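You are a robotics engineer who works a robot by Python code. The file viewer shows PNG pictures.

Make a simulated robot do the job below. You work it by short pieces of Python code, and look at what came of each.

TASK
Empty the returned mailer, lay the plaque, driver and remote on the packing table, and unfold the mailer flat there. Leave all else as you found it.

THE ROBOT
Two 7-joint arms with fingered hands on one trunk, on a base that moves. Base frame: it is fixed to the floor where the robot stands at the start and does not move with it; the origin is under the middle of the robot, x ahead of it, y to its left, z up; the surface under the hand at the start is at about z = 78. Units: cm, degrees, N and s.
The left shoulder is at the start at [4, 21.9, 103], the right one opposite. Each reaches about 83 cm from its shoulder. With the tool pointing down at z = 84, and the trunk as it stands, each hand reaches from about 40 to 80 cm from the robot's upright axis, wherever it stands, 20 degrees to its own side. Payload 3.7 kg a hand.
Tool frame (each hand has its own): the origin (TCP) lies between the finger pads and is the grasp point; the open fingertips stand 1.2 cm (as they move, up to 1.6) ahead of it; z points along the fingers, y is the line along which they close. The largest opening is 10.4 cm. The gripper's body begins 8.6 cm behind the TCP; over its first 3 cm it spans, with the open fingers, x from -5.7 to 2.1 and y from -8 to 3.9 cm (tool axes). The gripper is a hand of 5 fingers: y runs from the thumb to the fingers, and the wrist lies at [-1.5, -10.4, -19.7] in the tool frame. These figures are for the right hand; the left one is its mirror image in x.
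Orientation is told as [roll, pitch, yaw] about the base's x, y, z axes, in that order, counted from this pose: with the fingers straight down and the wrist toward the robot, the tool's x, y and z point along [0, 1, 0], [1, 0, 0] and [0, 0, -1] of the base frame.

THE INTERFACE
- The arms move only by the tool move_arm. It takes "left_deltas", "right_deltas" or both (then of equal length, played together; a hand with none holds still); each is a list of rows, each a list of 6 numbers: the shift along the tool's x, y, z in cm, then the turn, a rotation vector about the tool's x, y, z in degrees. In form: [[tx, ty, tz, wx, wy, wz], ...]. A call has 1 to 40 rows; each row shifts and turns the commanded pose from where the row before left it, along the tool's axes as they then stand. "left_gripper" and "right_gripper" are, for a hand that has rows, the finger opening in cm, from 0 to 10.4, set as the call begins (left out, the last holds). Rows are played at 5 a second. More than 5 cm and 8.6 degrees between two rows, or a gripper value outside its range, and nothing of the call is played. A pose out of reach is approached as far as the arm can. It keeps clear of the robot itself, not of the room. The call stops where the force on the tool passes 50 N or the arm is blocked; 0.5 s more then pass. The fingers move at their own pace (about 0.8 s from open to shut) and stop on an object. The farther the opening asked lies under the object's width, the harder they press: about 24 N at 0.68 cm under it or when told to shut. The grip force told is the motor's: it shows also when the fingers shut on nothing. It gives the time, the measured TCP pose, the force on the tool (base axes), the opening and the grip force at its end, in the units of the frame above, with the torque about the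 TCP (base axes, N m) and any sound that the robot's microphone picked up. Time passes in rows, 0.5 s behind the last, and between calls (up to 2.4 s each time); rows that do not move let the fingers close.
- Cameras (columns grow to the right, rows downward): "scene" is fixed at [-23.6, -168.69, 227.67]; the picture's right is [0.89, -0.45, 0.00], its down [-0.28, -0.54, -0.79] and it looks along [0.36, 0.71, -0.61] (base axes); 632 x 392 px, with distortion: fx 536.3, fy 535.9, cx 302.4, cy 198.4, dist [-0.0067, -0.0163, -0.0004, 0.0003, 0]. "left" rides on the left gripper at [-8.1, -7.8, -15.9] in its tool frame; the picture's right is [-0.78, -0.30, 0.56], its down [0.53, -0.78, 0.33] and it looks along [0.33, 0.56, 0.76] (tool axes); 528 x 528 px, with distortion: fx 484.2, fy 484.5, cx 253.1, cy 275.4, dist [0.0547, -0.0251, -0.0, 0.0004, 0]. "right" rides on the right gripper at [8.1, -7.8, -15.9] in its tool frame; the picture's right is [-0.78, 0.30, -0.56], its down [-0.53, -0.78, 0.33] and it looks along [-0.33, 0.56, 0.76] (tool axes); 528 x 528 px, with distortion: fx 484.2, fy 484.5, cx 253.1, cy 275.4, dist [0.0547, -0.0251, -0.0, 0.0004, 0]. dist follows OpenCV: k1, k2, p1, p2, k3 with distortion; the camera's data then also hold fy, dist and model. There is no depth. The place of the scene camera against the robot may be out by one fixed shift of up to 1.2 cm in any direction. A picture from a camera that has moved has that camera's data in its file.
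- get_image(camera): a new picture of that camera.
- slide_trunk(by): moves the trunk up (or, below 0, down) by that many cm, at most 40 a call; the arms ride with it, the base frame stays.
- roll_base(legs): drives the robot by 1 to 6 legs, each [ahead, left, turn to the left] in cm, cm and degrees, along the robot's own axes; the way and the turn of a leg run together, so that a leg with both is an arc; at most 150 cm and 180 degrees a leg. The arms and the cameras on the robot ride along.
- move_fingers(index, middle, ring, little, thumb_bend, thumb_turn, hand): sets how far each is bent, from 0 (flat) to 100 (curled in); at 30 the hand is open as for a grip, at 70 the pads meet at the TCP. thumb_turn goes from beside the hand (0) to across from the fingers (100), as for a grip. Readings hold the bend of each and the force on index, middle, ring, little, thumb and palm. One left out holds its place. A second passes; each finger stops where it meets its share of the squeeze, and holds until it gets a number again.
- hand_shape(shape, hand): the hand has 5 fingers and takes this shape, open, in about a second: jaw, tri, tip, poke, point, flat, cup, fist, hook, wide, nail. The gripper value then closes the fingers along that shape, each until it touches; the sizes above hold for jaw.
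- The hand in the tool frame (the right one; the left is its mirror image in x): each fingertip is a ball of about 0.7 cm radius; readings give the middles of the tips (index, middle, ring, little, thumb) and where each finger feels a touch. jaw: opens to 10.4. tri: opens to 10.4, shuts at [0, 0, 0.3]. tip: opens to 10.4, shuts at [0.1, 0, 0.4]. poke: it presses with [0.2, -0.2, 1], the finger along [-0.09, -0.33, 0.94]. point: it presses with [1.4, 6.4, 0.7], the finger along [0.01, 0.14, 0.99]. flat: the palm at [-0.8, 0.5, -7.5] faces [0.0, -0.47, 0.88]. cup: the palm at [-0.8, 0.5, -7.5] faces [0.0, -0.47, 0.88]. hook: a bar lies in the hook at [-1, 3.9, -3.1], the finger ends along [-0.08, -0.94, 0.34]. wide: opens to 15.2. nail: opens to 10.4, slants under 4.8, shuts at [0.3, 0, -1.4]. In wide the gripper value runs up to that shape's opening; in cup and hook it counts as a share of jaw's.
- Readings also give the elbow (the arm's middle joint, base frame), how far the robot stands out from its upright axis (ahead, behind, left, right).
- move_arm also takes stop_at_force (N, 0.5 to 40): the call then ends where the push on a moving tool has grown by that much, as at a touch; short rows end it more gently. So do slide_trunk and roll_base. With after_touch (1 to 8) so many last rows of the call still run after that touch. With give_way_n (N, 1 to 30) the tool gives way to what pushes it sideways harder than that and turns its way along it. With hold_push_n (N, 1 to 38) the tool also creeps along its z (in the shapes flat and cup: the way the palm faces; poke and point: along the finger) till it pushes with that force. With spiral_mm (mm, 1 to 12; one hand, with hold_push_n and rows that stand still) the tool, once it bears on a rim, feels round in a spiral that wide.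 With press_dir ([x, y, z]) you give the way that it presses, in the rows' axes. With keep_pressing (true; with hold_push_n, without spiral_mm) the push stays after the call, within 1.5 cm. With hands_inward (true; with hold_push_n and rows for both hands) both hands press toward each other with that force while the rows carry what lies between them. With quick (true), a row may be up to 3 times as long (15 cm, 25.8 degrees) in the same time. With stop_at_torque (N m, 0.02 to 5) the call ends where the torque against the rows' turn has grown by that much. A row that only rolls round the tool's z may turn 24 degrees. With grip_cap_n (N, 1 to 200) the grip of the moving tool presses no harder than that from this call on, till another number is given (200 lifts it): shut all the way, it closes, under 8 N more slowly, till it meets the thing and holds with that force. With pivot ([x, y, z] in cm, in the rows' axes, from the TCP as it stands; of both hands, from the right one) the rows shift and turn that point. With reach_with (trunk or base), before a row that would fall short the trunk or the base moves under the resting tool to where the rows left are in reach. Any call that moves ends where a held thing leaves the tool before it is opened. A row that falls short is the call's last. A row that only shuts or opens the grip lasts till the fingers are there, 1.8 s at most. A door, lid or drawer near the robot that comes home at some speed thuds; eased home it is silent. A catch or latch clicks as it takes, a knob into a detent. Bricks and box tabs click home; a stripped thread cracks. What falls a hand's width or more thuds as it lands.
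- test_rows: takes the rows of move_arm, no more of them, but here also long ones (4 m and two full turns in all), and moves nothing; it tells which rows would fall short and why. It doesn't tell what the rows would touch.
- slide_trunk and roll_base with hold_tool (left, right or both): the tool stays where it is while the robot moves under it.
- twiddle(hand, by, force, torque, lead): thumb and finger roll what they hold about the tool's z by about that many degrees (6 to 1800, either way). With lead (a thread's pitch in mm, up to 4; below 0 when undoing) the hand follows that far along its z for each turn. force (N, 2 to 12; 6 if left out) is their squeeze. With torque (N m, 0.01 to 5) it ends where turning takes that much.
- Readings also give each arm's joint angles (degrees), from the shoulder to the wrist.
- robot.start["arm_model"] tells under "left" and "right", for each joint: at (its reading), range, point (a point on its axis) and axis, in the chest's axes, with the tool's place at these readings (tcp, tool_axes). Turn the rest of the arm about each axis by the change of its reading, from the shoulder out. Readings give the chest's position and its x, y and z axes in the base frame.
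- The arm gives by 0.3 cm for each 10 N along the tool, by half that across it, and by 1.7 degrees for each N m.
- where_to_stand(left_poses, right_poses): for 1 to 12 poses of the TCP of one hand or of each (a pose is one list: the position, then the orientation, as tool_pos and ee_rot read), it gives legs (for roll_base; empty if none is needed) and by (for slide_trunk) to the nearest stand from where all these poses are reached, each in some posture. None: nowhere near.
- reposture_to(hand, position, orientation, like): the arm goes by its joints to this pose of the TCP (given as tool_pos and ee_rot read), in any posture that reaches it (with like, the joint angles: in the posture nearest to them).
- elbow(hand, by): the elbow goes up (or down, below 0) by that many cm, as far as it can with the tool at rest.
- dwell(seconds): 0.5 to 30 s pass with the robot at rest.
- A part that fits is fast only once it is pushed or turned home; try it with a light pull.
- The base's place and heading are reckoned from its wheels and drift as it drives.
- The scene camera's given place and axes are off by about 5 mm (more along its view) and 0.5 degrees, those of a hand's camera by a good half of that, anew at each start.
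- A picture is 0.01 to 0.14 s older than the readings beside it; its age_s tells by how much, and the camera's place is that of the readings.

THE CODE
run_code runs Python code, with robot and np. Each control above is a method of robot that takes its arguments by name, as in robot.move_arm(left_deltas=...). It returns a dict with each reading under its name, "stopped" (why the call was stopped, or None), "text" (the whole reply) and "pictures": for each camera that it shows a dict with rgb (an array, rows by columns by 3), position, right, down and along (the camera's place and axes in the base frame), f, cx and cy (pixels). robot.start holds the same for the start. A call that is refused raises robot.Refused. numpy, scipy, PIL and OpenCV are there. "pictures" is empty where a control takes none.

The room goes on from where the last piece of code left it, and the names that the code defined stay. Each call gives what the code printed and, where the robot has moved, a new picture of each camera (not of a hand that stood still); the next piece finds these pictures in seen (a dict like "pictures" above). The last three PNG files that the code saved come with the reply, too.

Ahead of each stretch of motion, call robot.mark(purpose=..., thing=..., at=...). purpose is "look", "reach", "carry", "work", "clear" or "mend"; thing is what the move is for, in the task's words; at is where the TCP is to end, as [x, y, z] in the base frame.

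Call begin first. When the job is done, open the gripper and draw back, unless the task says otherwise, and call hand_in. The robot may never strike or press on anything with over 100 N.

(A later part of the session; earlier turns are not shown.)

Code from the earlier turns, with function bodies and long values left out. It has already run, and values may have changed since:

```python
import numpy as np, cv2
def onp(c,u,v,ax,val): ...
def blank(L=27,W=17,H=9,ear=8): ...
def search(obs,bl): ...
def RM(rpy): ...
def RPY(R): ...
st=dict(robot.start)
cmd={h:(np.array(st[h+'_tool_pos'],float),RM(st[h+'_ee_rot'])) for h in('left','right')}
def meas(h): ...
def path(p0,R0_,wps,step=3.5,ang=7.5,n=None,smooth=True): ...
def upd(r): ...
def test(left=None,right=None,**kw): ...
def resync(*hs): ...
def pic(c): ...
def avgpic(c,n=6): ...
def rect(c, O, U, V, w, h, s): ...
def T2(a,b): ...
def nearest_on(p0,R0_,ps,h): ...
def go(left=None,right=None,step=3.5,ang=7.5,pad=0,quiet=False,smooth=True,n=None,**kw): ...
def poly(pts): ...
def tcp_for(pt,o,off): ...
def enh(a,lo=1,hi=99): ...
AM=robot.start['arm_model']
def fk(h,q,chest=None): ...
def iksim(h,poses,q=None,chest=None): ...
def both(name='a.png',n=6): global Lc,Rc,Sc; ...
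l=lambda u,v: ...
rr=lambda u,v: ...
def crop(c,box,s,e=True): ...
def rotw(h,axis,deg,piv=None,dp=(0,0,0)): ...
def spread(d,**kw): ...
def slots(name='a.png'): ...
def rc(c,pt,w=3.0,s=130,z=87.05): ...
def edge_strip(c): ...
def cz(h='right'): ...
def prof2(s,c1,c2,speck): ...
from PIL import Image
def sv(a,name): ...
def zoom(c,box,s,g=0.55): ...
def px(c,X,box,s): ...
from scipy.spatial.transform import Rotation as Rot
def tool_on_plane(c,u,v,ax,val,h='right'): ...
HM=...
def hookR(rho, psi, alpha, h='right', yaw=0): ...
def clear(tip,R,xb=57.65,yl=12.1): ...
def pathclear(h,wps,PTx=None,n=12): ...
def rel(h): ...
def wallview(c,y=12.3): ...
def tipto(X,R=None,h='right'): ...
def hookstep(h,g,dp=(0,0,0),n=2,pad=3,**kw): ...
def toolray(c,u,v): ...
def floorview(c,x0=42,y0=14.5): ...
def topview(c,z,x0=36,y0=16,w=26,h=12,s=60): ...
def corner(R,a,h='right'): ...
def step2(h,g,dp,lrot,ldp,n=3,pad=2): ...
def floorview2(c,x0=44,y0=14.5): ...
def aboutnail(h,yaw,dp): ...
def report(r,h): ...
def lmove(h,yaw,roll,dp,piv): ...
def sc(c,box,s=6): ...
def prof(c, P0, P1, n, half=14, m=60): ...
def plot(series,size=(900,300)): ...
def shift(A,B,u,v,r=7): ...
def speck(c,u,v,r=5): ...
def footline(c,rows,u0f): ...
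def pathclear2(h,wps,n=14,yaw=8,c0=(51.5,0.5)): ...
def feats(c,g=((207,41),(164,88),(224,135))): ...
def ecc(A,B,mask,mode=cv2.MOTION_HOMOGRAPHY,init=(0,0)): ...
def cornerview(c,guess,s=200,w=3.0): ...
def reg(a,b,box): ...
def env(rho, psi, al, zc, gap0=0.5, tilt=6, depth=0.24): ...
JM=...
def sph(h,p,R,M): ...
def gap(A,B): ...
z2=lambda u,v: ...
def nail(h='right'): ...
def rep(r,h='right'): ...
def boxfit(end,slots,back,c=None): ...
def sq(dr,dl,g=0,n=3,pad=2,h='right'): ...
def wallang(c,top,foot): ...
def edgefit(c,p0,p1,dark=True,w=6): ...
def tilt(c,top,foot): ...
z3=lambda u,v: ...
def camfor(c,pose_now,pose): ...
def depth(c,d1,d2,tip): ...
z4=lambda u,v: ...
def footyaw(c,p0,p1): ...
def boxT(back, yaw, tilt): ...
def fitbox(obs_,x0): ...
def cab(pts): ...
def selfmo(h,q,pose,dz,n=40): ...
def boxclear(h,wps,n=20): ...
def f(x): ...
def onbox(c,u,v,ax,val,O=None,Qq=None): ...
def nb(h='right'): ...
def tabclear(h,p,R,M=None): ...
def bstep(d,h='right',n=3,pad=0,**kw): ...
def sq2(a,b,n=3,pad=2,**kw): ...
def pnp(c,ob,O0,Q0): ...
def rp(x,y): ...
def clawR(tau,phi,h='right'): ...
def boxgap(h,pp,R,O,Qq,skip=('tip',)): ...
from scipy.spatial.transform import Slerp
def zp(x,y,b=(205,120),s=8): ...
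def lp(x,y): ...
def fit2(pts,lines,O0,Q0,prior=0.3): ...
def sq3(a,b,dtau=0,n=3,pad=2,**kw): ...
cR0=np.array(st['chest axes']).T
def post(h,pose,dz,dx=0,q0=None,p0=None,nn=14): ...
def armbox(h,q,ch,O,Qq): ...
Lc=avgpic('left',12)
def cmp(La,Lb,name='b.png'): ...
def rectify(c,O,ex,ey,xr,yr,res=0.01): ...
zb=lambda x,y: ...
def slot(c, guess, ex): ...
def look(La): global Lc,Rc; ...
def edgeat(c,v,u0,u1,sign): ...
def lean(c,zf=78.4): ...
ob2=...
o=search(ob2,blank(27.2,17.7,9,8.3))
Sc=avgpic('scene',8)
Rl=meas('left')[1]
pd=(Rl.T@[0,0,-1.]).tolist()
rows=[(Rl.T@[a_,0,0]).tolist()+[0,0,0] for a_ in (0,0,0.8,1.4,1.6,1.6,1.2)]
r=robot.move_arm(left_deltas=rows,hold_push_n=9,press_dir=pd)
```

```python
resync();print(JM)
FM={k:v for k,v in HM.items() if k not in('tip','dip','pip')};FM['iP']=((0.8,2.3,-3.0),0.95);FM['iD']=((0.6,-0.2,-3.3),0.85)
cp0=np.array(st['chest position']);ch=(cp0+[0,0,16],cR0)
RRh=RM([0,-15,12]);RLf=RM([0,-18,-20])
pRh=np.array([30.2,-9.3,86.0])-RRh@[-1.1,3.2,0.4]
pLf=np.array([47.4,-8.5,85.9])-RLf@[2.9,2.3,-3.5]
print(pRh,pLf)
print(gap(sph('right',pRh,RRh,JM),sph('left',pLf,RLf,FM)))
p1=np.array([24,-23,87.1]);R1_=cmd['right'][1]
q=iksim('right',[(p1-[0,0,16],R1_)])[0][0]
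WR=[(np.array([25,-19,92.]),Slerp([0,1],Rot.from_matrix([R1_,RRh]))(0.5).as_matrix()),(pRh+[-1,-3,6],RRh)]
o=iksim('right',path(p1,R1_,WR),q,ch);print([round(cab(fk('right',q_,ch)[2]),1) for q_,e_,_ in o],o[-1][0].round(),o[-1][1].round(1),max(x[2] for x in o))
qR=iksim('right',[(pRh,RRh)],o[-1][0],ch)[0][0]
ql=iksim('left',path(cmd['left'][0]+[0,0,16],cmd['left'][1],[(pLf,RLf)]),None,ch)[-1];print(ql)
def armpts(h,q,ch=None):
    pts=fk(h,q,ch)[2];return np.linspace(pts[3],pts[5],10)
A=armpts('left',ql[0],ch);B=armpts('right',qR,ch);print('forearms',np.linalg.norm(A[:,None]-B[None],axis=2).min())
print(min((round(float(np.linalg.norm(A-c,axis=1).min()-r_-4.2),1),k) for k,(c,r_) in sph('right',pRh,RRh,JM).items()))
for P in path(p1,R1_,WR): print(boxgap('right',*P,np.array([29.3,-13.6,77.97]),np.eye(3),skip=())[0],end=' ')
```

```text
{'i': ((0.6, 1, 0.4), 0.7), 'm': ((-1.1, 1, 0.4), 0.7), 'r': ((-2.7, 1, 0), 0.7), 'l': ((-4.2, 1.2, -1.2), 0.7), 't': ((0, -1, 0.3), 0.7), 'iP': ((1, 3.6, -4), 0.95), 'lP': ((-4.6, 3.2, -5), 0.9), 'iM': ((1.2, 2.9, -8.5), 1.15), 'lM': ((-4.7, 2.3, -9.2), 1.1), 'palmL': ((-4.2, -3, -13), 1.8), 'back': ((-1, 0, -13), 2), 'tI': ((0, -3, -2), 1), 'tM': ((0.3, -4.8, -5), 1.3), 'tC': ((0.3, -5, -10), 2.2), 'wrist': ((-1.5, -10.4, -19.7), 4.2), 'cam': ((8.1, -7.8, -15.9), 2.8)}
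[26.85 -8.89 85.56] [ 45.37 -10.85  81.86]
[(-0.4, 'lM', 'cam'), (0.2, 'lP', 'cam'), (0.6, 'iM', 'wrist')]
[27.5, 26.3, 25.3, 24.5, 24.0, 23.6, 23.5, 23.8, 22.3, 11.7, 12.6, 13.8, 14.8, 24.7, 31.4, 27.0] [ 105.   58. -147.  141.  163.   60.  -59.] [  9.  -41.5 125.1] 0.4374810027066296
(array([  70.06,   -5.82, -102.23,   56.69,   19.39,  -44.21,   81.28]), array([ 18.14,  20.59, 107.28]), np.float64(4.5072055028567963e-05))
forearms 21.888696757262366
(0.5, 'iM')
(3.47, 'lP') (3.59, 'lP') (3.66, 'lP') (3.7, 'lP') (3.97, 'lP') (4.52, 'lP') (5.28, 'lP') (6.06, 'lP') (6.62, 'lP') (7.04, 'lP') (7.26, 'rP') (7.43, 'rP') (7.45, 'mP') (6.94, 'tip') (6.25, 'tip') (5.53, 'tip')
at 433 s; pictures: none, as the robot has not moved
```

```python
out=[]
for rp_ in (-15,-25):
  for ry in (5,20):
    for lp_ in (-5,-12):
      for ly in (-20,-35,-45):
        RRh=RM([0,rp_,ry]);RLf=RM([0,lp_,ly])
        pRh=np.array([30.2,-9.3,86.0])-RRh@[-0.3,1.5,0.4]
        S=sph('left',[0,0,0],RLf,FM);k=max(S,key=lambda k:S[k][0][0]+S[k][1]);c=S[k][0]+[S[k][1],0,0]
        pLf=np.array([48.3,-8.8,85.9])-c
        S=sph('left',pLf,RLf,FM);lidc=min(round(float(48.5-v[0][0]-v[1]),1) for v in S.values() if v[0][2]>87.5)
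        out.append((rp_,ry,lp_,ly,k,round(float(pLf[2]),1),lidc,gap(sph('right',pRh,RRh,JM),S)[0]))
for x in out: print(x)
```

```text
(-15, 5, -5, -20, 'lP', 81.0, 0.4, (1.0, 'iM', 'wrist'))
(-15, 5, -5, -35, 'lP', 81.0, 0.3, (-1.5, 'lM', 'cam'))
(-15, 5, -5, -45, 'lP', 81.0, 0.3, (-1.1, 'iM', 'cam'))
(-15, 5, -12, -20, 'lP', 80.8, 0.9, (-1.2, 'iM', 'wrist'))
(-15, 5, -12, -35, 'lP', 80.8, 0.8, (-1.8, 'lM', 'cam'))
(-15, 5, -12, -45, 'lP', 80.8, 0.7, (-2.5, 'iM', 'cam'))
(-15, 20, -5, -20, 'lP', 81.0, 0.4, (0.1, 'lM', 'cam'))
(-15, 20, -5, -35, 'lP', 81.0, 0.3, (-2.3, 'lM', 'cam'))
(-15, 20, -5, -45, 'lP', 81.0, 0.3, (-1.1, 'iM', 'cam'))
(-15, 20, -12, -20, 'lP', 80.8, 0.9, (-0.8, 'iM', 'wrist'))
(-15, 20, -12, -35, 'lP', 80.8, 0.8, (-2.0, 'lM', 'cam'))
(-15, 20, -12, -45, 'lP', 80.8, 0.7, (-2.6, 'iM', 'cam'))
(-25, 5, -5, -20, 'lP', 81.0, 0.4, (2.3, 'iM', 'wrist'))
(-25, 5, -5, -35, 'lP', 81.0, 0.3, (0.2, 'lM', 'cam'))
(-25, 5, -5, -45, 'lP', 81.0, 0.3, (-0.1, 'iM', 'cam'))
(-25, 5, -12, -20, 'lP', 80.8, 0.9, (0.1, 'iM', 'wrist'))
(-25, 5, -12, -35, 'lP', 80.8, 0.8, (-0.6, 'lM', 'cam'))
(-25, 5, -12, -45, 'lP', 80.8, 0.7, (-1.5, 'iM', 'cam'))
(-25, 20, -5, -20, 'lP', 81.0, 0.4, (1.0, 'lM', 'cam'))
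(-25, 20, -5, -35, 'lP', 81.0, 0.3, (-0.8, 'lM', 'cam'))
(-25, 20, -5, -45, 'lP', 81.0, 0.3, (-0.2, 'iM', 'cam'))
(-25, 20, -12, -20, 'lP', 80.8, 0.9, (-0.3, 'lM', 'cam'))
(-25, 20, -12, -35, 'lP', 80.8, 0.8, (-1.2, 'lM', 'cam'))
(-25, 20, -12, -45, 'lP', 80.8, 0.7, (-1.5, 'iM', 'cam'))
at 433 s; pictures: none, as the robot has not moved
```

```python
RRh=RM([0,-25,8]);RLf=RM([14,0,-78])
PM=dict(FM);PM['tip']=((0.25,0,0.3),0.72);PM['dip']=((0.6,1.6,-1.6),0.8);PM['iP']=((1,3.0,-3.9),0.95);del PM['iD']
pRh=np.array([30.2,-18.0,86.0])-RRh@[-0.3,1.9,0.4]
S=sph('left',[0,0,0],RLf,PM);k=max(S,key=lambda k:S[k][0][0]+S[k][1]);c=S[k][0]+[S[k][1],0,0]
pLf=np.array([48.5,-17.5,85.9])-c;S=sph('left',pLf,RLf,PM)
print(k,pLf,pRh,gap(sph('right',pRh,RRh,JM),S),sorted((round(float(48.6-v[0][0]-v[1]),1),k_) for k_,v in S.items())[:4])
hovR=pRh+[1.5,0,5]
qT,eT,err=iksim('right',[(hovR,RRh)]*4,[30,15,-35,90,50,-60,50],ch)[-1];print(qT.round(),eT,err)
q0=iksim('right',[(np.array([24,-23,71.1]),cmd['right'][1])])[0][0];print(q0.round())
WR=[];p1=np.array([24,-23,87.1])
for s_ in np.linspace(0,1,9)[1:]:
    t_,R_,pts,_=fk('right',q0+(qT-q0)*s_,ch);WR.append((t_,R_));print(t_.round(1),np.round(RPY(R_)),pts[3].round(),round(cab(pts),1),boxgap('right',t_,R_,np.array([29.3,-13.6,77.97]),np.eye(3),skip=())[0])
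ql=iksim('left',path(cmd['left'][0]+[0,0,18],cmd['left'][1],[(pLf,RLf)]),None,ch)[-1];print(ql)
```

```text
lP [ 43.77 -15.96  80.2 ] [ 28.29 -17.97  85.56] [(3.0, 'iP', 'cam'), (3.2, 'iM', 'cam'), (6.9, 'i', 'cam')] [(0.1, 'lP'), (1.0, 'lM'), (1.1, 'lD'), (1.5, 'rP')]
[  79.   58. -114.   90.  -21.  -10.  120.] [  6.55 -43.95 114.06] 0.56363984448596
[ -1.  -7.  28.  61. 163. -87. -80.]
[31.4 -9.7 91.5] [118. -36. -25.] [ -5. -19.  87.] 30.1 (-1.8, 'palmL')
[33.8 -0.3 90.3] [ 88. -24.  14.] [  1. -23.  89.] 30.8 (-4.2, 'wrist')
[36.2  2.2 85.7] [64. -4. 23.] [  5. -27.  92.] 27.0 (-1.5, 'palmL')
[40.7 -1.4 82.1] [41.  2. 14.] [  8. -30.  97.] 23.3 (-1.3, 'tM')
[45.7 -7.4 82.3] [24. -6.  4.] [ 10. -34. 101.] 20.5 (-1.17, 'tM')
[ 48.6 -12.9  84.7] [ 16. -19.   3.] [ 10. -38. 106.] 19.3 (-0.23, 'mD')
[ 47.6 -17.4  85.8] [ 11. -26.   9.] [  9. -41. 110.] 19.9 (0.51, 'mD')
[ 42.5 -22.4  83.8] [  9. -22.  16.] [  7. -44. 114.] 19.3 (-1.0, 'tI')
(array([ 69.95, -22.77, -94.74,  17.75,  99.3 , -36.15, -51.  ]), array([ 15.48,  11.65, 108.45]), np.float64(0.03250087241215836))
at 433 s; pictures: none, as the robot has not moved
```

```python
RLh=RM([0,-25,-8]);RRf=RM([-14,0,78])
pLh=np.array([30.2,-17.7,86.0])-RLh@[0.3,1.9,0.4]
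S=sph('right',[0,0,0],RRf,HM);k=max(S,key=lambda k:S[k][0][0]+S[k][1]);c=S[k][0]+[S[k][1],0,0]
pRf=np.array([48.5,-18.0,85.9])-c;S=sph('right',pRf,RRf,HM)
print(k,pRf,pLh,gap(sph('left',pLh,RLh,JM),S),sorted((round(float(48.6-v[0][0]-v[1]),1),k_) for k_,v in S.items())[:4])
def ikms(h,pose,ch,seed0=None,N=25):
    rng=np.random.default_rng(0);rg=np.array(AM[h]['range']);sol=[]
    for i in range(N):
        s0=rg[:,0]+(rg[:,1]-rg[:,0])*(0.25+0.5*rng.random(7))
        q,e,err=iksim(h,[pose]*4,s0,ch)[-1]
        if err<3e-3: sol.append((q,e))
    return sol
hovR=pRf+[-2.5,0,11]
for q,e in sorted(ikms('right',(hovR,RRf),ch),key=lambda x:x[1][2]): print(q.round(),e.round(),round(cab(fk('right',q,ch)[2]),1))
print(fk('right',q0,ch)[2][:2].round(1))
print(iksim('left',path(cmd['left'][0]+[0,0,18],cmd['left'][1],[(pLh,RLh)]),None,ch)[-1])
```

```text
lP [ 43.77 -19.54  80.2 ] [ 28.29 -17.73  85.56] [(2.8, 'iP', 'cam'), (3.0, 'iM', 'cam'), (6.8, 'i', 'cam')] [(0.1, 'lP'), (1.0, 'lM'), (1.1, 'lD'), (1.5, 'rP')]
[  41.   23.   -8.   81. -123.   95.  111.] [ 10. -30.  98.] 23.9
[ 45.  33. -23.  81.  71. -84. -64.] [  9. -35. 101.] 19.7
[ 49.  39. -34.  81.  78. -77. -62.] [  9. -37. 103.] 18.3
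[ 50.  41. -38.  81.  81. -75. -61.] [  9. -38. 104.] 18.1
[ 52.  42. -41.  81.  83. -73. -61.] [  9. -38. 105.] 18.0
[ 55.  45. -47.  81. -94.  69. 119.] [  9. -39. 106.] 18.1
[ 61.  48. -58.  81.  93. -64. -60.] [  9. -40. 108.] 18.9
[  91.   51. -107.   81.  -59.   43.  112.] [ 10. -41. 118.] 26.3
[  92.   50. -108.   81.  -57.   43.  111.] [ 10. -41. 119.] 26.6
[ 109.   43. -138.   81.  -27.   33.   93.] [ 12. -39. 125.] 30.9
[-66. 142.  31.  81.  -9.  30.  81.] [ 13. -37. 127.] 32.5
[[-11.3 -11.2 118.4]
 [-11.3 -18.  118.4]]
(array([  71.69,  -19.42, -111.96,   80.15,   13.77,  -88.02,  109.12]), array([ 16.37,  13.46, 108.46]), np.float64(0.0001895629312731091))
at 433 s; pictures: none, as the robot has not moved
```

```python
resync()
robot.mark(purpose='reach',thing='front and back walls of the mailer',at=pRf.round(1).tolist())
r=go(left=[(cmd['left'][0]+[-0.3,0.8,3.0],None)],right=[(np.array([23.5,-25,72.5]),None)],n=3,quiet=True);rep(r,'left')
print(boxgap('right',cmd['right'][0]+[0,0,8],cmd['right'][1],np.array([29.3,-13.6,77.97]),np.eye(3),skip=()))
if not r['stopped']:
    r=robot.slide_trunk(by=15);upd(r);resync();print(r['stopped'],r['left_tool_pos'],r['right_tool_pos'],r['chest position'],r['right_joint angles'])
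both('a.png',8)
```

```text
t 434.9 None F [0.4, 0.1, -0.8] other [-0.5, -1.2, 0.2] tip [ 39.6  -23.    80.52] nail [ 40.1  -23.67  80.15] [-0.31, 0.12, 0.33] 71.0 [-15.0, -0.2, -11.7]
  other [23.5, -24.95, 72.57] [134.4, -30.8, -76.0] [0.1, 0.0, 0.0, 0.0, 0.1, 0.1]
[(4.69, 'rP'), (4.95, 'lP')]
None [39.74, -22.65, 95.64] [23.48, -24.95, 87.45] [-14.73, 3.79, 117.32] [-3.8, -6.2, 29.0, 66.9, 163.8, -83.4, -77.5]
at 437 s; pictures: scene, right, left, a.png
```

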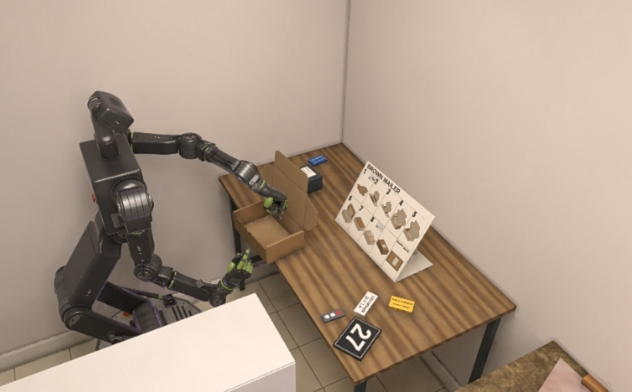

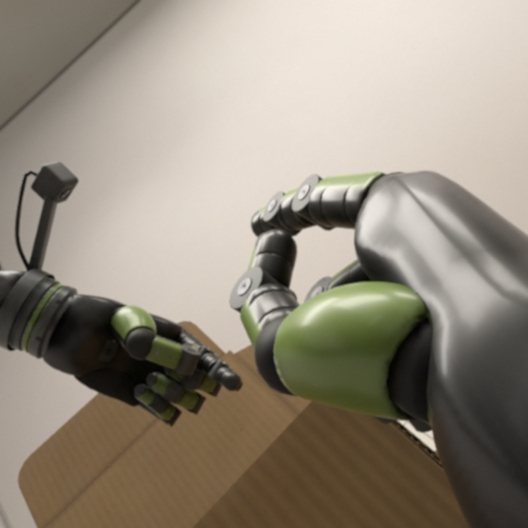

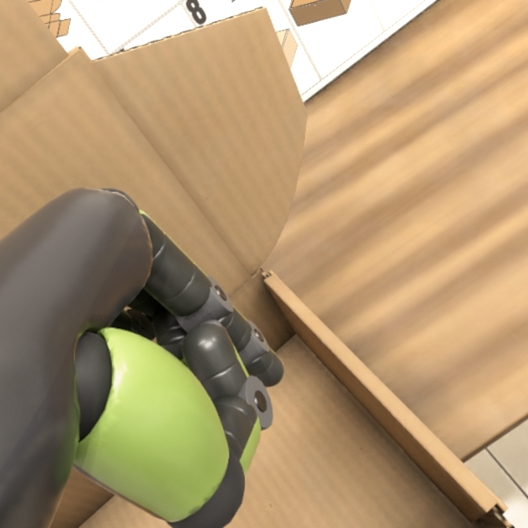

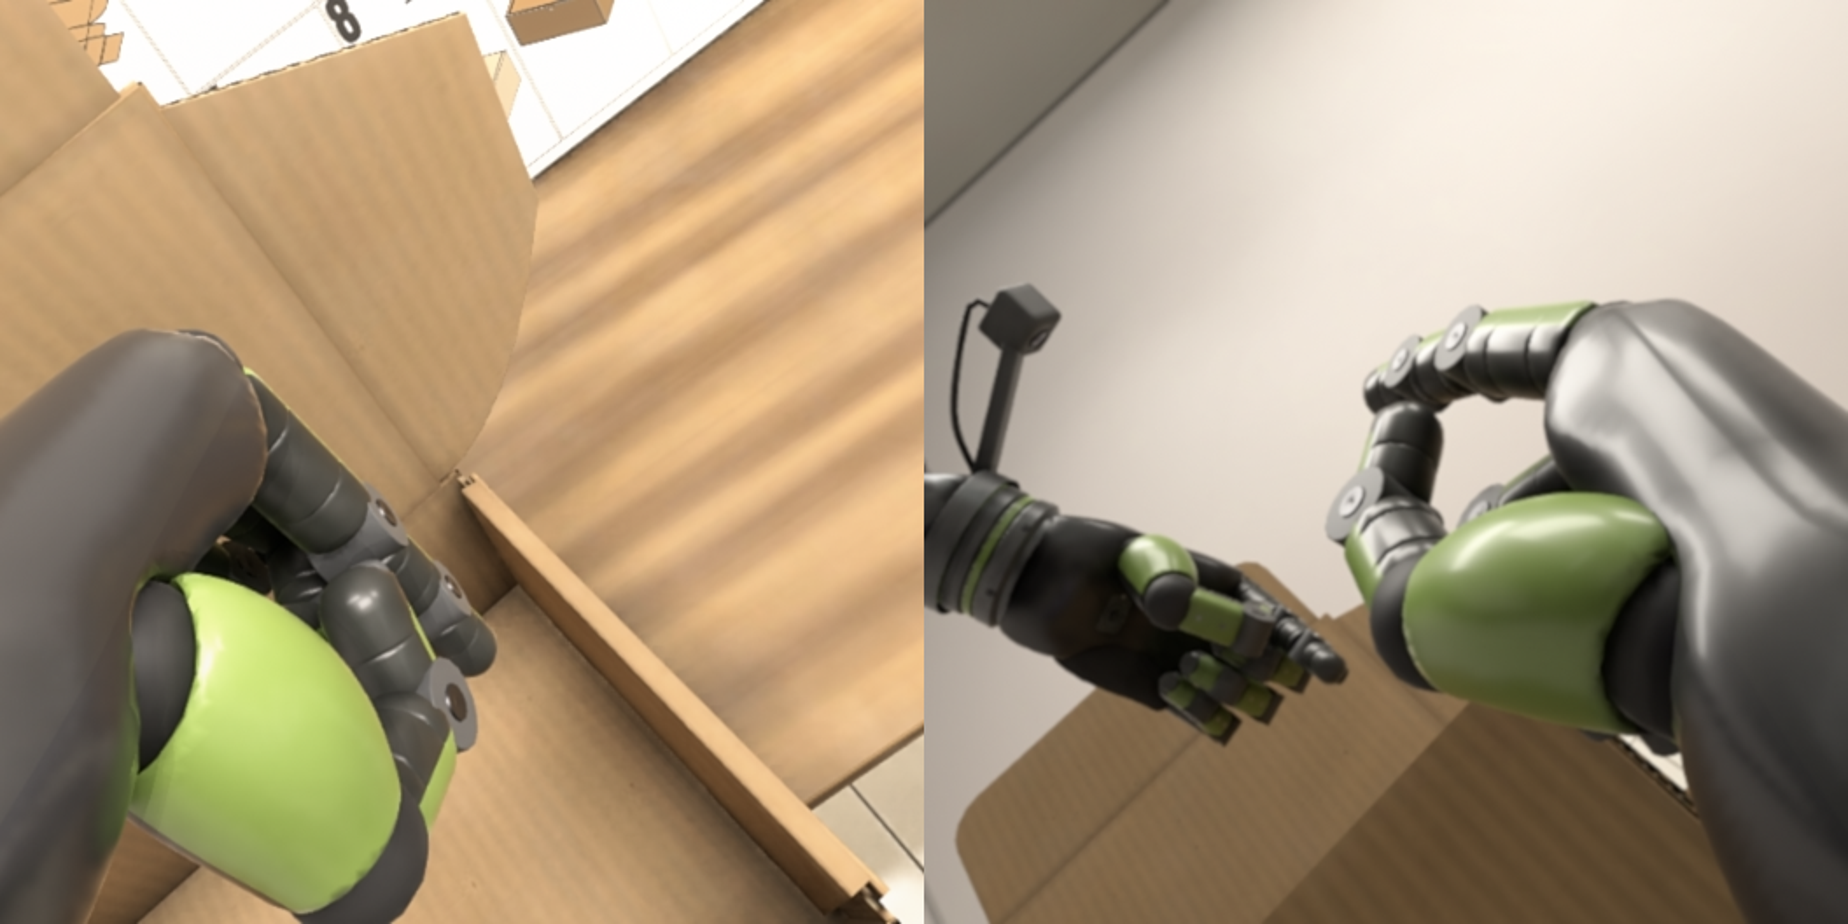

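```python
A=onp(Lc,*lp(462,493),2,87.3);B=onp(Lc,*lp(850,897),2,87.3);print(A,B,onp(Lc,*lp(520,586),2,78.2))
yw=np.degrees(np.arctan2(*(A-B)[[1,0]]));Yb=Rot.from_euler('z',yw,degrees=True).as_matrix();O3=(A+B)/2-Yb@[8.85,-12.75,0];O3[2]=77.97;print(O3,yw)
print('lid',onp(Lc,*lp(137,84),1,-25.9))
ch=(np.array(st['chest position']),cR0)
RLh=Yb@RM([0,-25,-8]);RRf=Yb@RM([-14,0,78])
yl=-4.3
pLh=O3+Yb@[0.2,yl+0.3,8.0]-RLh@[0.3,1.9,0.4]
S=sph('right',[0,0,0],RRf,HM);c=S['lP'][0]+Yb@[0.9,0,0];pRf=O3+Yb@[18.2,yl,7.9]-c;print(pLh,pRf)
hovR=pRf+[-3,0,11];hovL=pLh+[-1.0,7,7]
q0=np.array(st['right_joint angles']);qT=iksim('right',[(hovR,RRf)]*4,[49,39,-34,81,78,-77,-62],ch)[-1][0]
p0=cmd['right'][0];WR=[]
for s_,pp in ((0.25,[24,-27,91]),(0.5,[28,-28,94]),(0.75,[35,-25,93.5]),(1,hovR)):
    WR.append((np.array(pp,float),fk('right',q0+(qT-q0)*s_,ch)[1] if s_<1 else RRf))
WL=[(np.array([34,-12,95.]),Slerp([0,1],Rot.from_matrix([cmd['left'][1],RLh]))(0.5).as_matrix()),(hovL,RLh)]
n=len(path(*cmd['right'],WR));PR=path(*cmd['right'],WR);PL=path(*cmd['left'],WL,n=n)
o=iksim('right',PR,q0,ch)
for i in range(n):
    S=sph('right',*PR[i],HM)
    print(i,round(cab(fk('right',o[i][0],ch)[2]),1),round(o[i][2],3),boxgap('right',*PR[i],O3-[1,0,0],Yb,skip=())[0],gap(S,sph('left',*PL[i],PM))[0],round(min(47.5-v[0][0]-v[1] for v in S.values()),1))
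test(left=WL,right=WR)
```

```text
[ 48.15 -24.63  87.3 ] [ 31.65 -26.69  87.3 ] [ 48.23 -24.35  78.2 ]
[ 29.53 -14.11  77.97] 7.125598364966748
lid [ -9.33 -25.9  131.84]
[ 28.33 -18.32  85.53] [ 43.63 -18.23  80.17]
0 23.8 0.0 (5.0, 'lP') (14.9, 'tip', 'tM') 21.3
1 20.7 0.0 (4.85, 'lP') (14.0, 'tip', 'tM') 20.6
2 17.8 0.0 (4.73, 'lD') (13.4, 'tip', 'tM') 20.0
3 15.0 0.0 (4.64, 'lD') (12.8, 'tip', 'tM') 19.4
4 12.5 0.0 (4.54, 'lD') (12.4, 'tip', 'tM') 18.7
5 10.3 0.0 (4.67, 'lD') (11.8, 'tip', 'tM') 17.9
6 8.8 0.0 (5.07, 'lD') (11.2, 'tip', 'tM') 16.9
7 8.2 0.0 (5.62, 'rD') (10.7, 'tip', 'tM') 16.0
8 7.9 0.0 (6.32, 'rD') (10.4, 'tip', 'cam') 15.0
9 8.0 0.0 (7.09, 'mD') (10.1, 'tip', 'cam') 13.9
10 8.3 0.0 (7.47, 'mD') (9.7, 'tip', 'tM') 12.8
11 9.0 0.0 (7.66, 'mD') (9.0, 'tip', 'tM') 11.6
12 10.2 0.0 (7.59, 'tM') (7.9, 'tip', 'tI') 10.3
13 11.4 0.0 (7.67, 'tM') (6.6, 'tip', 'tI') 9.1
14 13.2 0.0 (7.88, 'tM') (5.5, 'tip', 'tI') 8.0
15 14.8 0.0 (7.95, 'tM') (4.3, 'tip', 'tT') 6.9
16 16.2 0.0 (7.64, 'tI') (3.6, 'tip', 'tT') 6.0
17 17.2 0.0 (6.93, 'tip') (4.0, 'dip', 'tT') 5.1
18 17.6 0.0 (5.7, 'tip') (4.9, 'pip', 'tT') 4.2
19 18.3 0.0 (4.44, 'tip') (6.0, 'pip', 'tT') 3.3
20 19.2 0.0 (3.18, 'tip') (7.2, 'mcp', 'tT') 2.4
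21 rows: every row is in reach
left fingertips at the last pose, as now bent (base frame): [[27.4, -11.5, 92.3], [24.8, -10.3, 96.6], [24.2, -8.7, 97.2], [23.8, -7.5, 97.7], [25.0, -11.8, 96.1]]
right fingertips at the last pose, as now bent (base frame): [[39.8, -11.8, 91.0], [40.1, -18.8, 97.2], [41.5, -19.2, 98.0], [42.5, -19.3, 98.7], [38.5, -14.9, 93.5]]
at 437 s; pictures: scene
```

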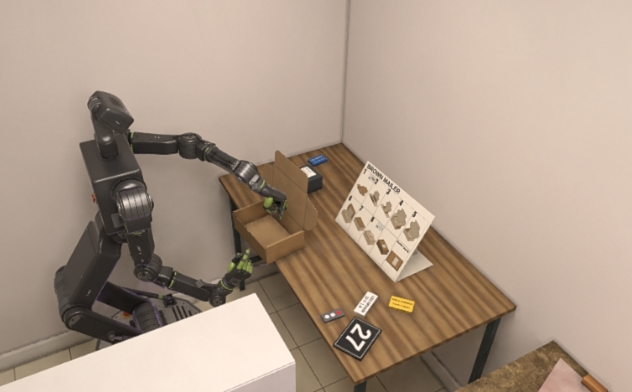

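```python
WR[0]=(np.array([23,-23,91.5]),WR[0][1]);WR[1]=(np.array([27,-23,95.]),WR[1][1]);WR[2]=(np.array([34,-23,94.5]),WR[2][1])
hovL=pLh+[-1.0,9,7];WL=[(np.array([34,-2,96.]),WL[0][1],6),(hovL,RLh,1.5)]
n=len(path(*cmd['right'],WR,ang=8));PR=path(*cmd['right'],WR,ang=8);PL=path(*cmd['left'],WL,n=n)
print(n,min(gap(sph('right',*PR[i],HM),sph('left',*PL[i],PM))[0] for i in range(n)),min(boxgap('right',*P,O3-[1,0,0],Yb,skip=())[0] for P in PR),min(cab(fk('right',q,ch)[2]) for q,_,_ in iksim('right',PR,q0,ch)))
r=go(left=WL,right=WR,ang=8,quiet=True);rep(r);print(r['right_elbow'],r['right_joint angles'],r['left_joint angles'])
if not r['stopped']:
    r=robot.hand_shape(shape='jaw',hand='left');upd(r);print(r['left_force'],r['left_opening'])
both('a.png',8)
```

```text
20 (6.0, 'tip', 'tT') (3.18, 'tip') 11.299382944295987
t 441.8 None F [0.1, 0.1, 0.0] other [0.4, -0.2, -0.4] tip [ 39.78 -11.73  91.09] nail [ 39.52 -11.08  90.5 ] [1.34, 6.32, -0.01] 28.0 [-13.8, 0.1, 85.4]
  other [27.18, -9.2, 92.55] [-0.2, -25.1, -0.9] [0.0, 0.0, 0.0, 0.1, 0.1, 0.0]
[9.64, -35.2, 100.0] [47.4, 34.0, -26.2, 82.0, 75.5, -86.9, -66.6] [78.2, -7.1, -102.6, 105.5, 17.9, -107.2, 108.7]
[0.0, 0.0, -0.2] 9.64
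at 443 s; pictures: scene, right, left, a.png
```

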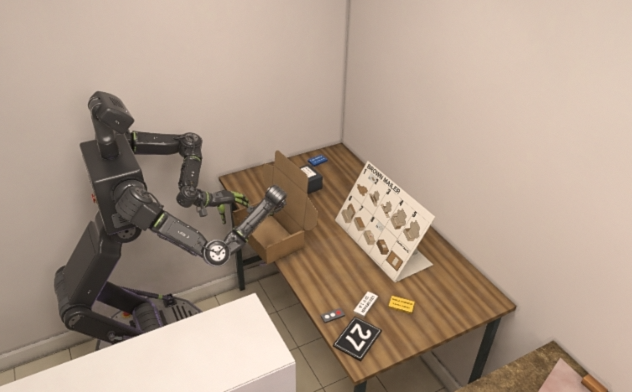

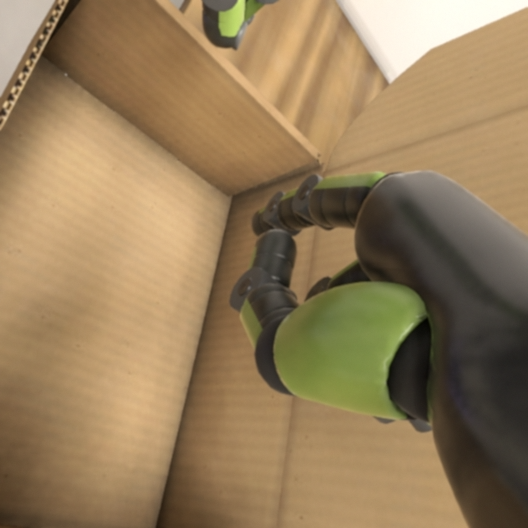

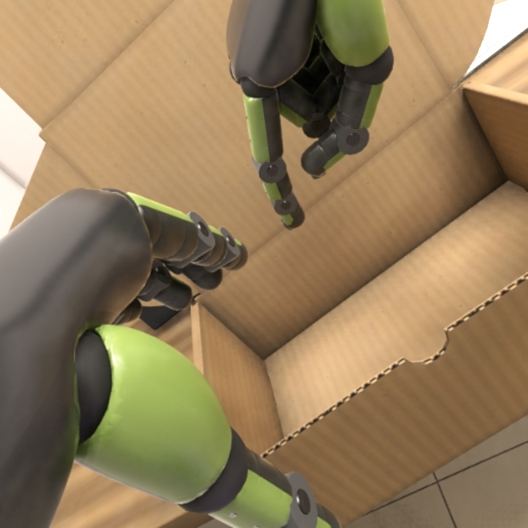

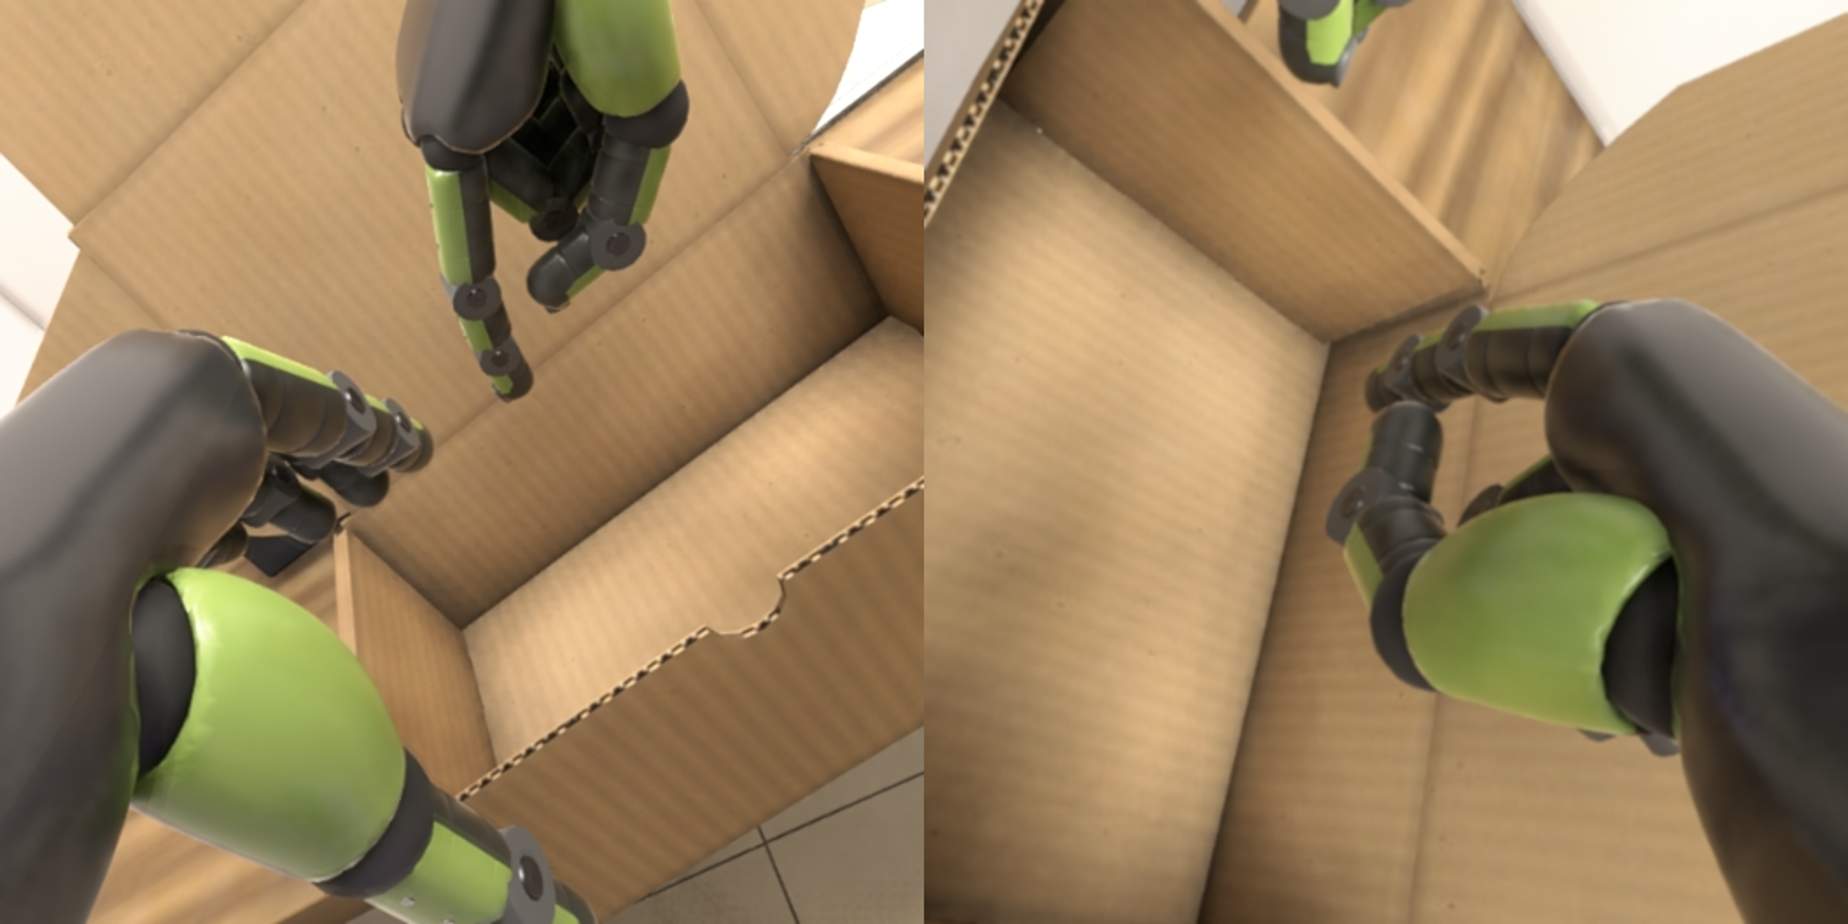

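```python
import linecache, inspect
both('a.png')
Image.fromarray(Sc['rgb']).resize((1580,980),Image.BICUBIC).save('b.png')
print(cmd, pLh, pRf, hovR)
for k in st:
    if k.startswith(('left_','right_')): print(k,st[k])
```

```text
{'left': (array([27.33, -9.32, 92.53]), array([[ 0.02,  0.91,  0.42],
       [ 1.  , -0.01, -0.01],
       [ 0.  ,  0.42, -0.91]])), 'right': (array([ 40.63, -18.23,  91.17]), array([[-0.97,  0.08,  0.24],
       [ 0.08,  1.  , -0.02],
       [-0.24, -0.  , -0.97]]))} [ 28.33 -18.32  85.53] [ 43.63 -18.23  80.17] [ 40.63 -18.23  91.17]
left_tool_pos [27.17, -9.23, 92.54]
left_ee_rot [-0.2, -24.8, -1.0]
left_force [0.0, 0.0, -0.2]
left_ft_torque [0.03, 0.02, 0.0]
left_opening 9.64
left_grip_force 0.1
left_shape jaw
left_bend [33.0, 32.0, 36.0, 40.0, 17.0, 99.0]
left_finger forces [0.0, 0.1, 0.0, 0.0, 0.0, 0.0]
left_fingertips [[-0.46, 5.59, 0.35], [1.1, 5.61, 0.38], [2.82, 5.22, 0.11], [4.42, 4.78, -1.4], [-0.03, -5.69, 0.19]]
left_joint angles [78.2, -7.1, -102.6, 105.5, 17.9, -107.1, 108.7]
left_elbow [19.63, 19.98, 110.32]
right_tool_pos [40.54, -18.14, 91.44]
right_ee_rot [-13.8, 0.2, 85.4]
right_force [-1.0, 0.1, 0.1]
right_ft_torque [-0.02, -0.02, -0.02]
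right_opening 0.0
right_grip_force 0.1
right_shape point
right_bend [28.0, 100.0, 100.0, 100.0, 98.0, 87.0]
right_finger forces [0.1, 0.1, 0.1, 0.1, 0.0, 0.0]
right_fingertips [[1.34, 6.32, -0.01], [-0.88, -0.71, -5.77], [-2.48, -1.07, -6.33], [-3.75, -1.04, -6.68], [1.82, 3.08, -2.68]]
right_joint angles [47.4, 34.0, -26.2, 82.1, 75.4, -87.0, -66.5]
right_elbow [9.64, -35.2, 100.0]
right_touch [[1.84, 6.79, 0.43], None, None, None, None]
left_mean force [2.25, 1.98, 39.33]
right_mean force [-0.33, 0.06, 0.1]
left_touch [[0.18, -0.66, 0.58], None, None, None, None]
left_still pressing with 38
at 443 s; pictures: a.png, b.png
```

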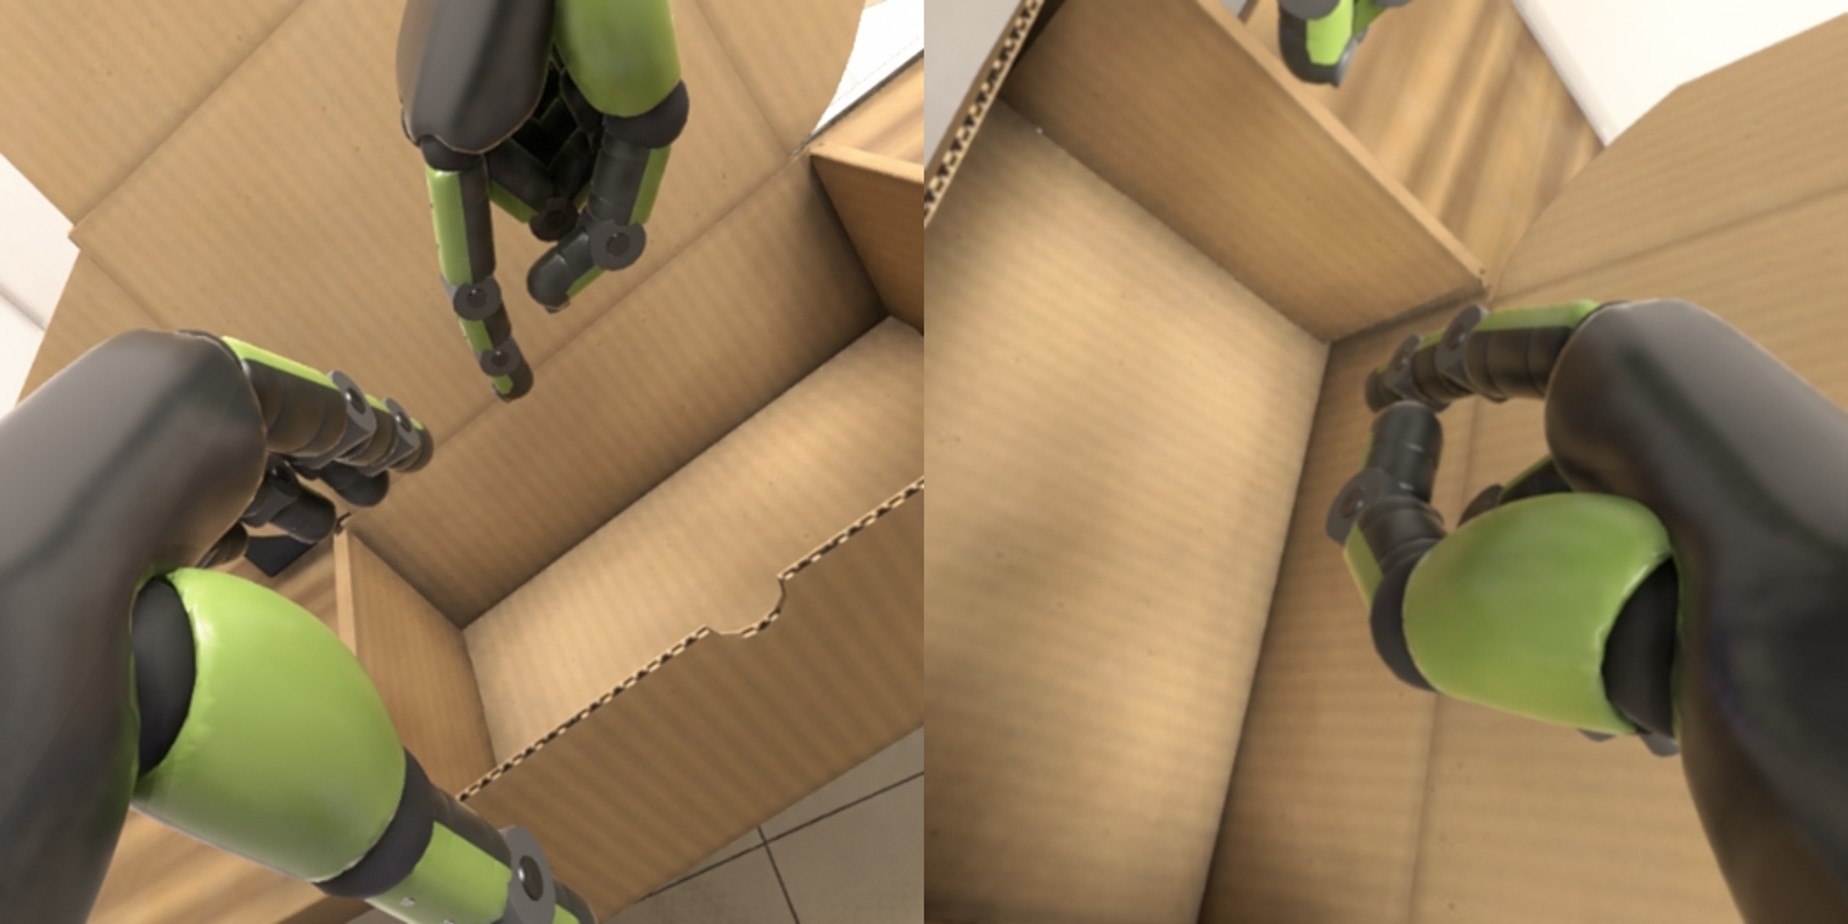

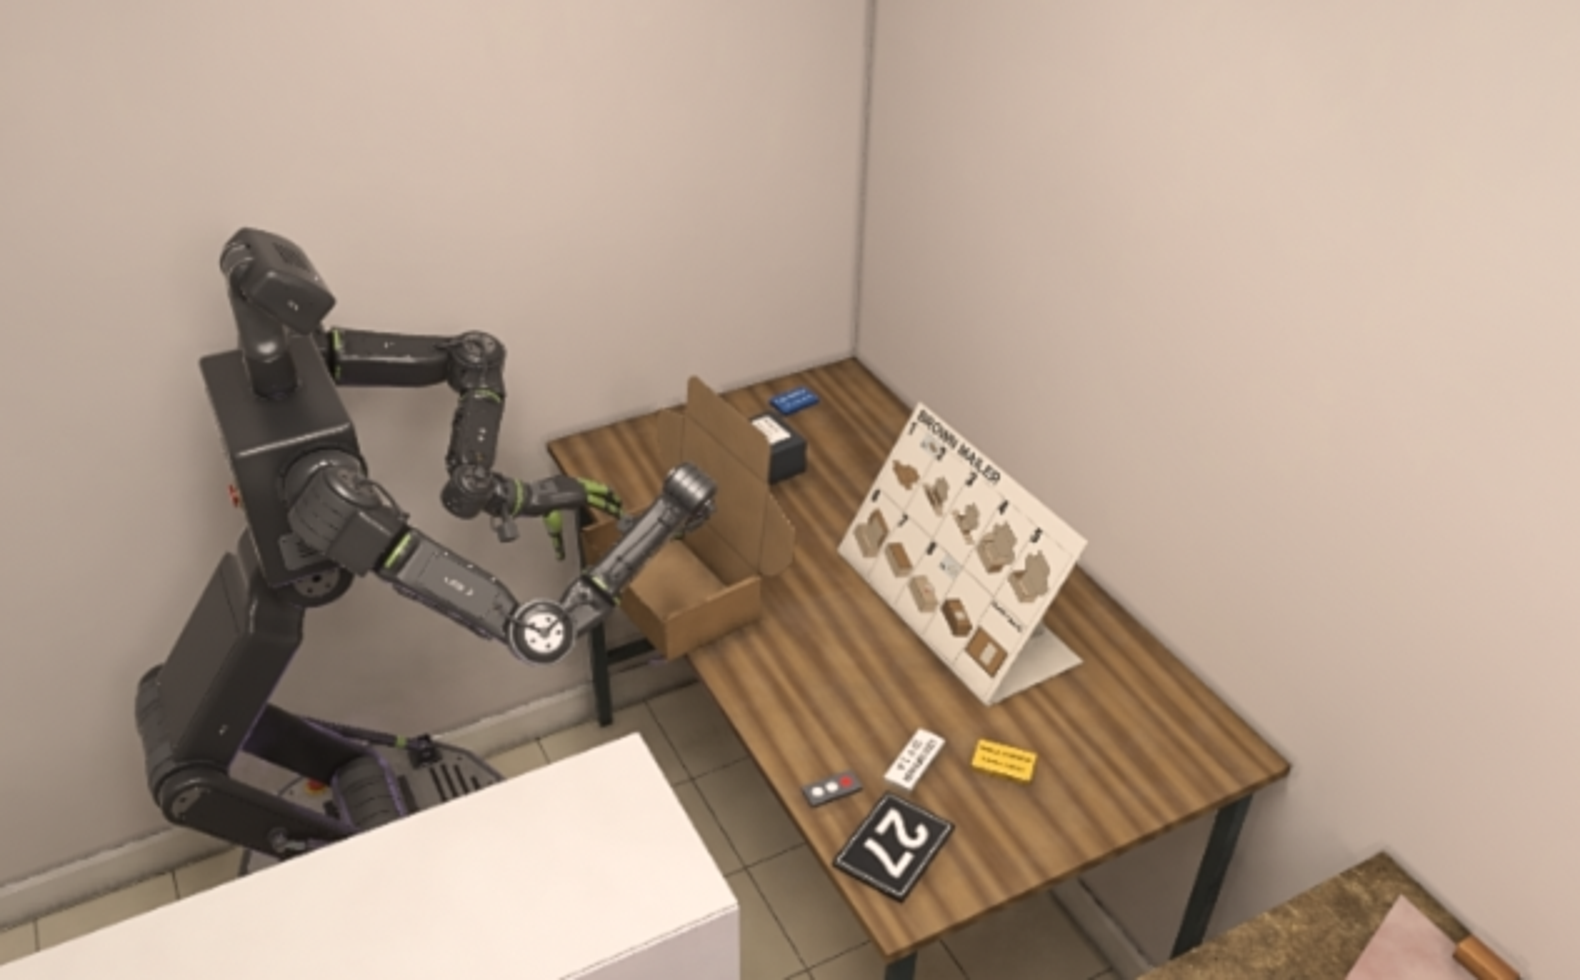

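```python
ks=[k for k in linecache.cache if k.startswith('code')]
ks.sort(key=lambda k:int(''.join(c for c in k if c.isdigit()) or 0))
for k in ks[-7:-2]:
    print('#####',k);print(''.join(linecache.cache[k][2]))
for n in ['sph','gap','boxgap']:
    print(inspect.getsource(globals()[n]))
```

```text
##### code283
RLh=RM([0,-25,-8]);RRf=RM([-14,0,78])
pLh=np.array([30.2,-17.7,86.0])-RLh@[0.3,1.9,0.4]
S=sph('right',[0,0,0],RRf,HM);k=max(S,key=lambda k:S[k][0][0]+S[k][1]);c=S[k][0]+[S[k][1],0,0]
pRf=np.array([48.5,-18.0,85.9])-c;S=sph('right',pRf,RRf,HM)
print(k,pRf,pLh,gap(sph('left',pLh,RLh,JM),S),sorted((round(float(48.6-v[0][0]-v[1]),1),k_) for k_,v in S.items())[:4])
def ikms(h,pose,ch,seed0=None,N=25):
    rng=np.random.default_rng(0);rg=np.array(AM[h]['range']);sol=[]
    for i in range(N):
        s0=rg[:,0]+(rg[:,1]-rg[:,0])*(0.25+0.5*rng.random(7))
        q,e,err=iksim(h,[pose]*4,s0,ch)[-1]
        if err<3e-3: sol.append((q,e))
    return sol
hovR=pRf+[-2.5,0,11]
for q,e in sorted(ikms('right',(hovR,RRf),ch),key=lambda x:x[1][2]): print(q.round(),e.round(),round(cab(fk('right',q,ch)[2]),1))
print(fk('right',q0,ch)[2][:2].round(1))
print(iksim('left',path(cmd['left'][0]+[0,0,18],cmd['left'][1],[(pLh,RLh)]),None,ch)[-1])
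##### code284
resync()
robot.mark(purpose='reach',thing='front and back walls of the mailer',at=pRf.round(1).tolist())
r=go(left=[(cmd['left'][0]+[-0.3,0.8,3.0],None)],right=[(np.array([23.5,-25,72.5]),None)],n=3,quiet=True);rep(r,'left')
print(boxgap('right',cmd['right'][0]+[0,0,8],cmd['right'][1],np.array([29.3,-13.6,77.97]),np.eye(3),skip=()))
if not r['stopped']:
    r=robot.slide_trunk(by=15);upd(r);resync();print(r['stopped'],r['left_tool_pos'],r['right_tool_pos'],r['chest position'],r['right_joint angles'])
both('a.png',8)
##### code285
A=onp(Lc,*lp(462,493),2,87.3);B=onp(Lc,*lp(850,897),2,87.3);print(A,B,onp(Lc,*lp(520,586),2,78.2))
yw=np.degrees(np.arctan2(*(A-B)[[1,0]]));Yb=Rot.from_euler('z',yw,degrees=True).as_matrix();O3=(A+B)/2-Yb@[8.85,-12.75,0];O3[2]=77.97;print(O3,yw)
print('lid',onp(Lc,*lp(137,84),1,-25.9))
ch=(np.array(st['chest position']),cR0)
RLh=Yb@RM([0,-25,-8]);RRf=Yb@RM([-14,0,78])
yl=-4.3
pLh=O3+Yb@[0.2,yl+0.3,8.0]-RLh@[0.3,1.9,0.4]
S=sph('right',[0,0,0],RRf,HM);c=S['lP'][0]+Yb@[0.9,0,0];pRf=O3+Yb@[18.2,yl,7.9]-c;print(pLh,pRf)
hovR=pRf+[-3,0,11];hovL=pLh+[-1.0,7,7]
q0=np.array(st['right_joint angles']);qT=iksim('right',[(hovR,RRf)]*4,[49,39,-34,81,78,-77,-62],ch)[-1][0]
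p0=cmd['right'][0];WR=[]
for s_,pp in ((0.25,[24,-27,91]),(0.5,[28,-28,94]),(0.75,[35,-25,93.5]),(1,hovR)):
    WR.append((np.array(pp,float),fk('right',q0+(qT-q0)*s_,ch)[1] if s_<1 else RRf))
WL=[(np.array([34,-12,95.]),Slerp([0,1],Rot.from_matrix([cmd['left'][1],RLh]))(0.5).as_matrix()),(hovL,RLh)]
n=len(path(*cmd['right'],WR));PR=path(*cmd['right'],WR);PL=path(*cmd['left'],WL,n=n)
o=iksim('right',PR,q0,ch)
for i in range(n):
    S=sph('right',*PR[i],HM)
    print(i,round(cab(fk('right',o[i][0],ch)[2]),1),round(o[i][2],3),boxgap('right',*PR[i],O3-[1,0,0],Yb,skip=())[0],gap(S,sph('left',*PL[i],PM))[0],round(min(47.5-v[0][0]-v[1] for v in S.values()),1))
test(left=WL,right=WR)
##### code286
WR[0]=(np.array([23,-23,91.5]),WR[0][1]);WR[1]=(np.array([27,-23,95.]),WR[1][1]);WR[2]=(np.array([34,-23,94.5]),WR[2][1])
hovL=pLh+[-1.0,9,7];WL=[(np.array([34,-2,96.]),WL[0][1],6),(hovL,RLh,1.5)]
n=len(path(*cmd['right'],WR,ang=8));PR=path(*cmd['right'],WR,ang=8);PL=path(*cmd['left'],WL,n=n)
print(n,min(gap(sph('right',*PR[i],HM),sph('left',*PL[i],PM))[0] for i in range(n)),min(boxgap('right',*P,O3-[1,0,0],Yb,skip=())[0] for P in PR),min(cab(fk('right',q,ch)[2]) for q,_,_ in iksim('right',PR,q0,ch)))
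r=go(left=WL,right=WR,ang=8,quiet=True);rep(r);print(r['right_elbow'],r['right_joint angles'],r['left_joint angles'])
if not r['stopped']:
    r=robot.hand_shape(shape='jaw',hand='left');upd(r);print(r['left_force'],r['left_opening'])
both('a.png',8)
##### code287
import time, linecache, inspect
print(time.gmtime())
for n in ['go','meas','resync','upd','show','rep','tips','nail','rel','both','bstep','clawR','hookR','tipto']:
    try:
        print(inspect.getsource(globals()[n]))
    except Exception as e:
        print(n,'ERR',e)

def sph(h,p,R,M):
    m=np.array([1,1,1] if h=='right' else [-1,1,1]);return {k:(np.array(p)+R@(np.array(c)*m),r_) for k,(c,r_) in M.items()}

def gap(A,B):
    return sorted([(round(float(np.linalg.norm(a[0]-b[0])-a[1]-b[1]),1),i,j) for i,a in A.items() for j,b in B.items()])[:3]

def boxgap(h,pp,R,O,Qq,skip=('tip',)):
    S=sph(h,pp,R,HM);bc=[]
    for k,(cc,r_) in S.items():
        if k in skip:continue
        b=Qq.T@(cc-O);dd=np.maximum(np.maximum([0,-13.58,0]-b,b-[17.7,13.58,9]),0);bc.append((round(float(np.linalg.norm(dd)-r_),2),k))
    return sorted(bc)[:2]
at 443 s; pictures: none, as the robot has not moved
```

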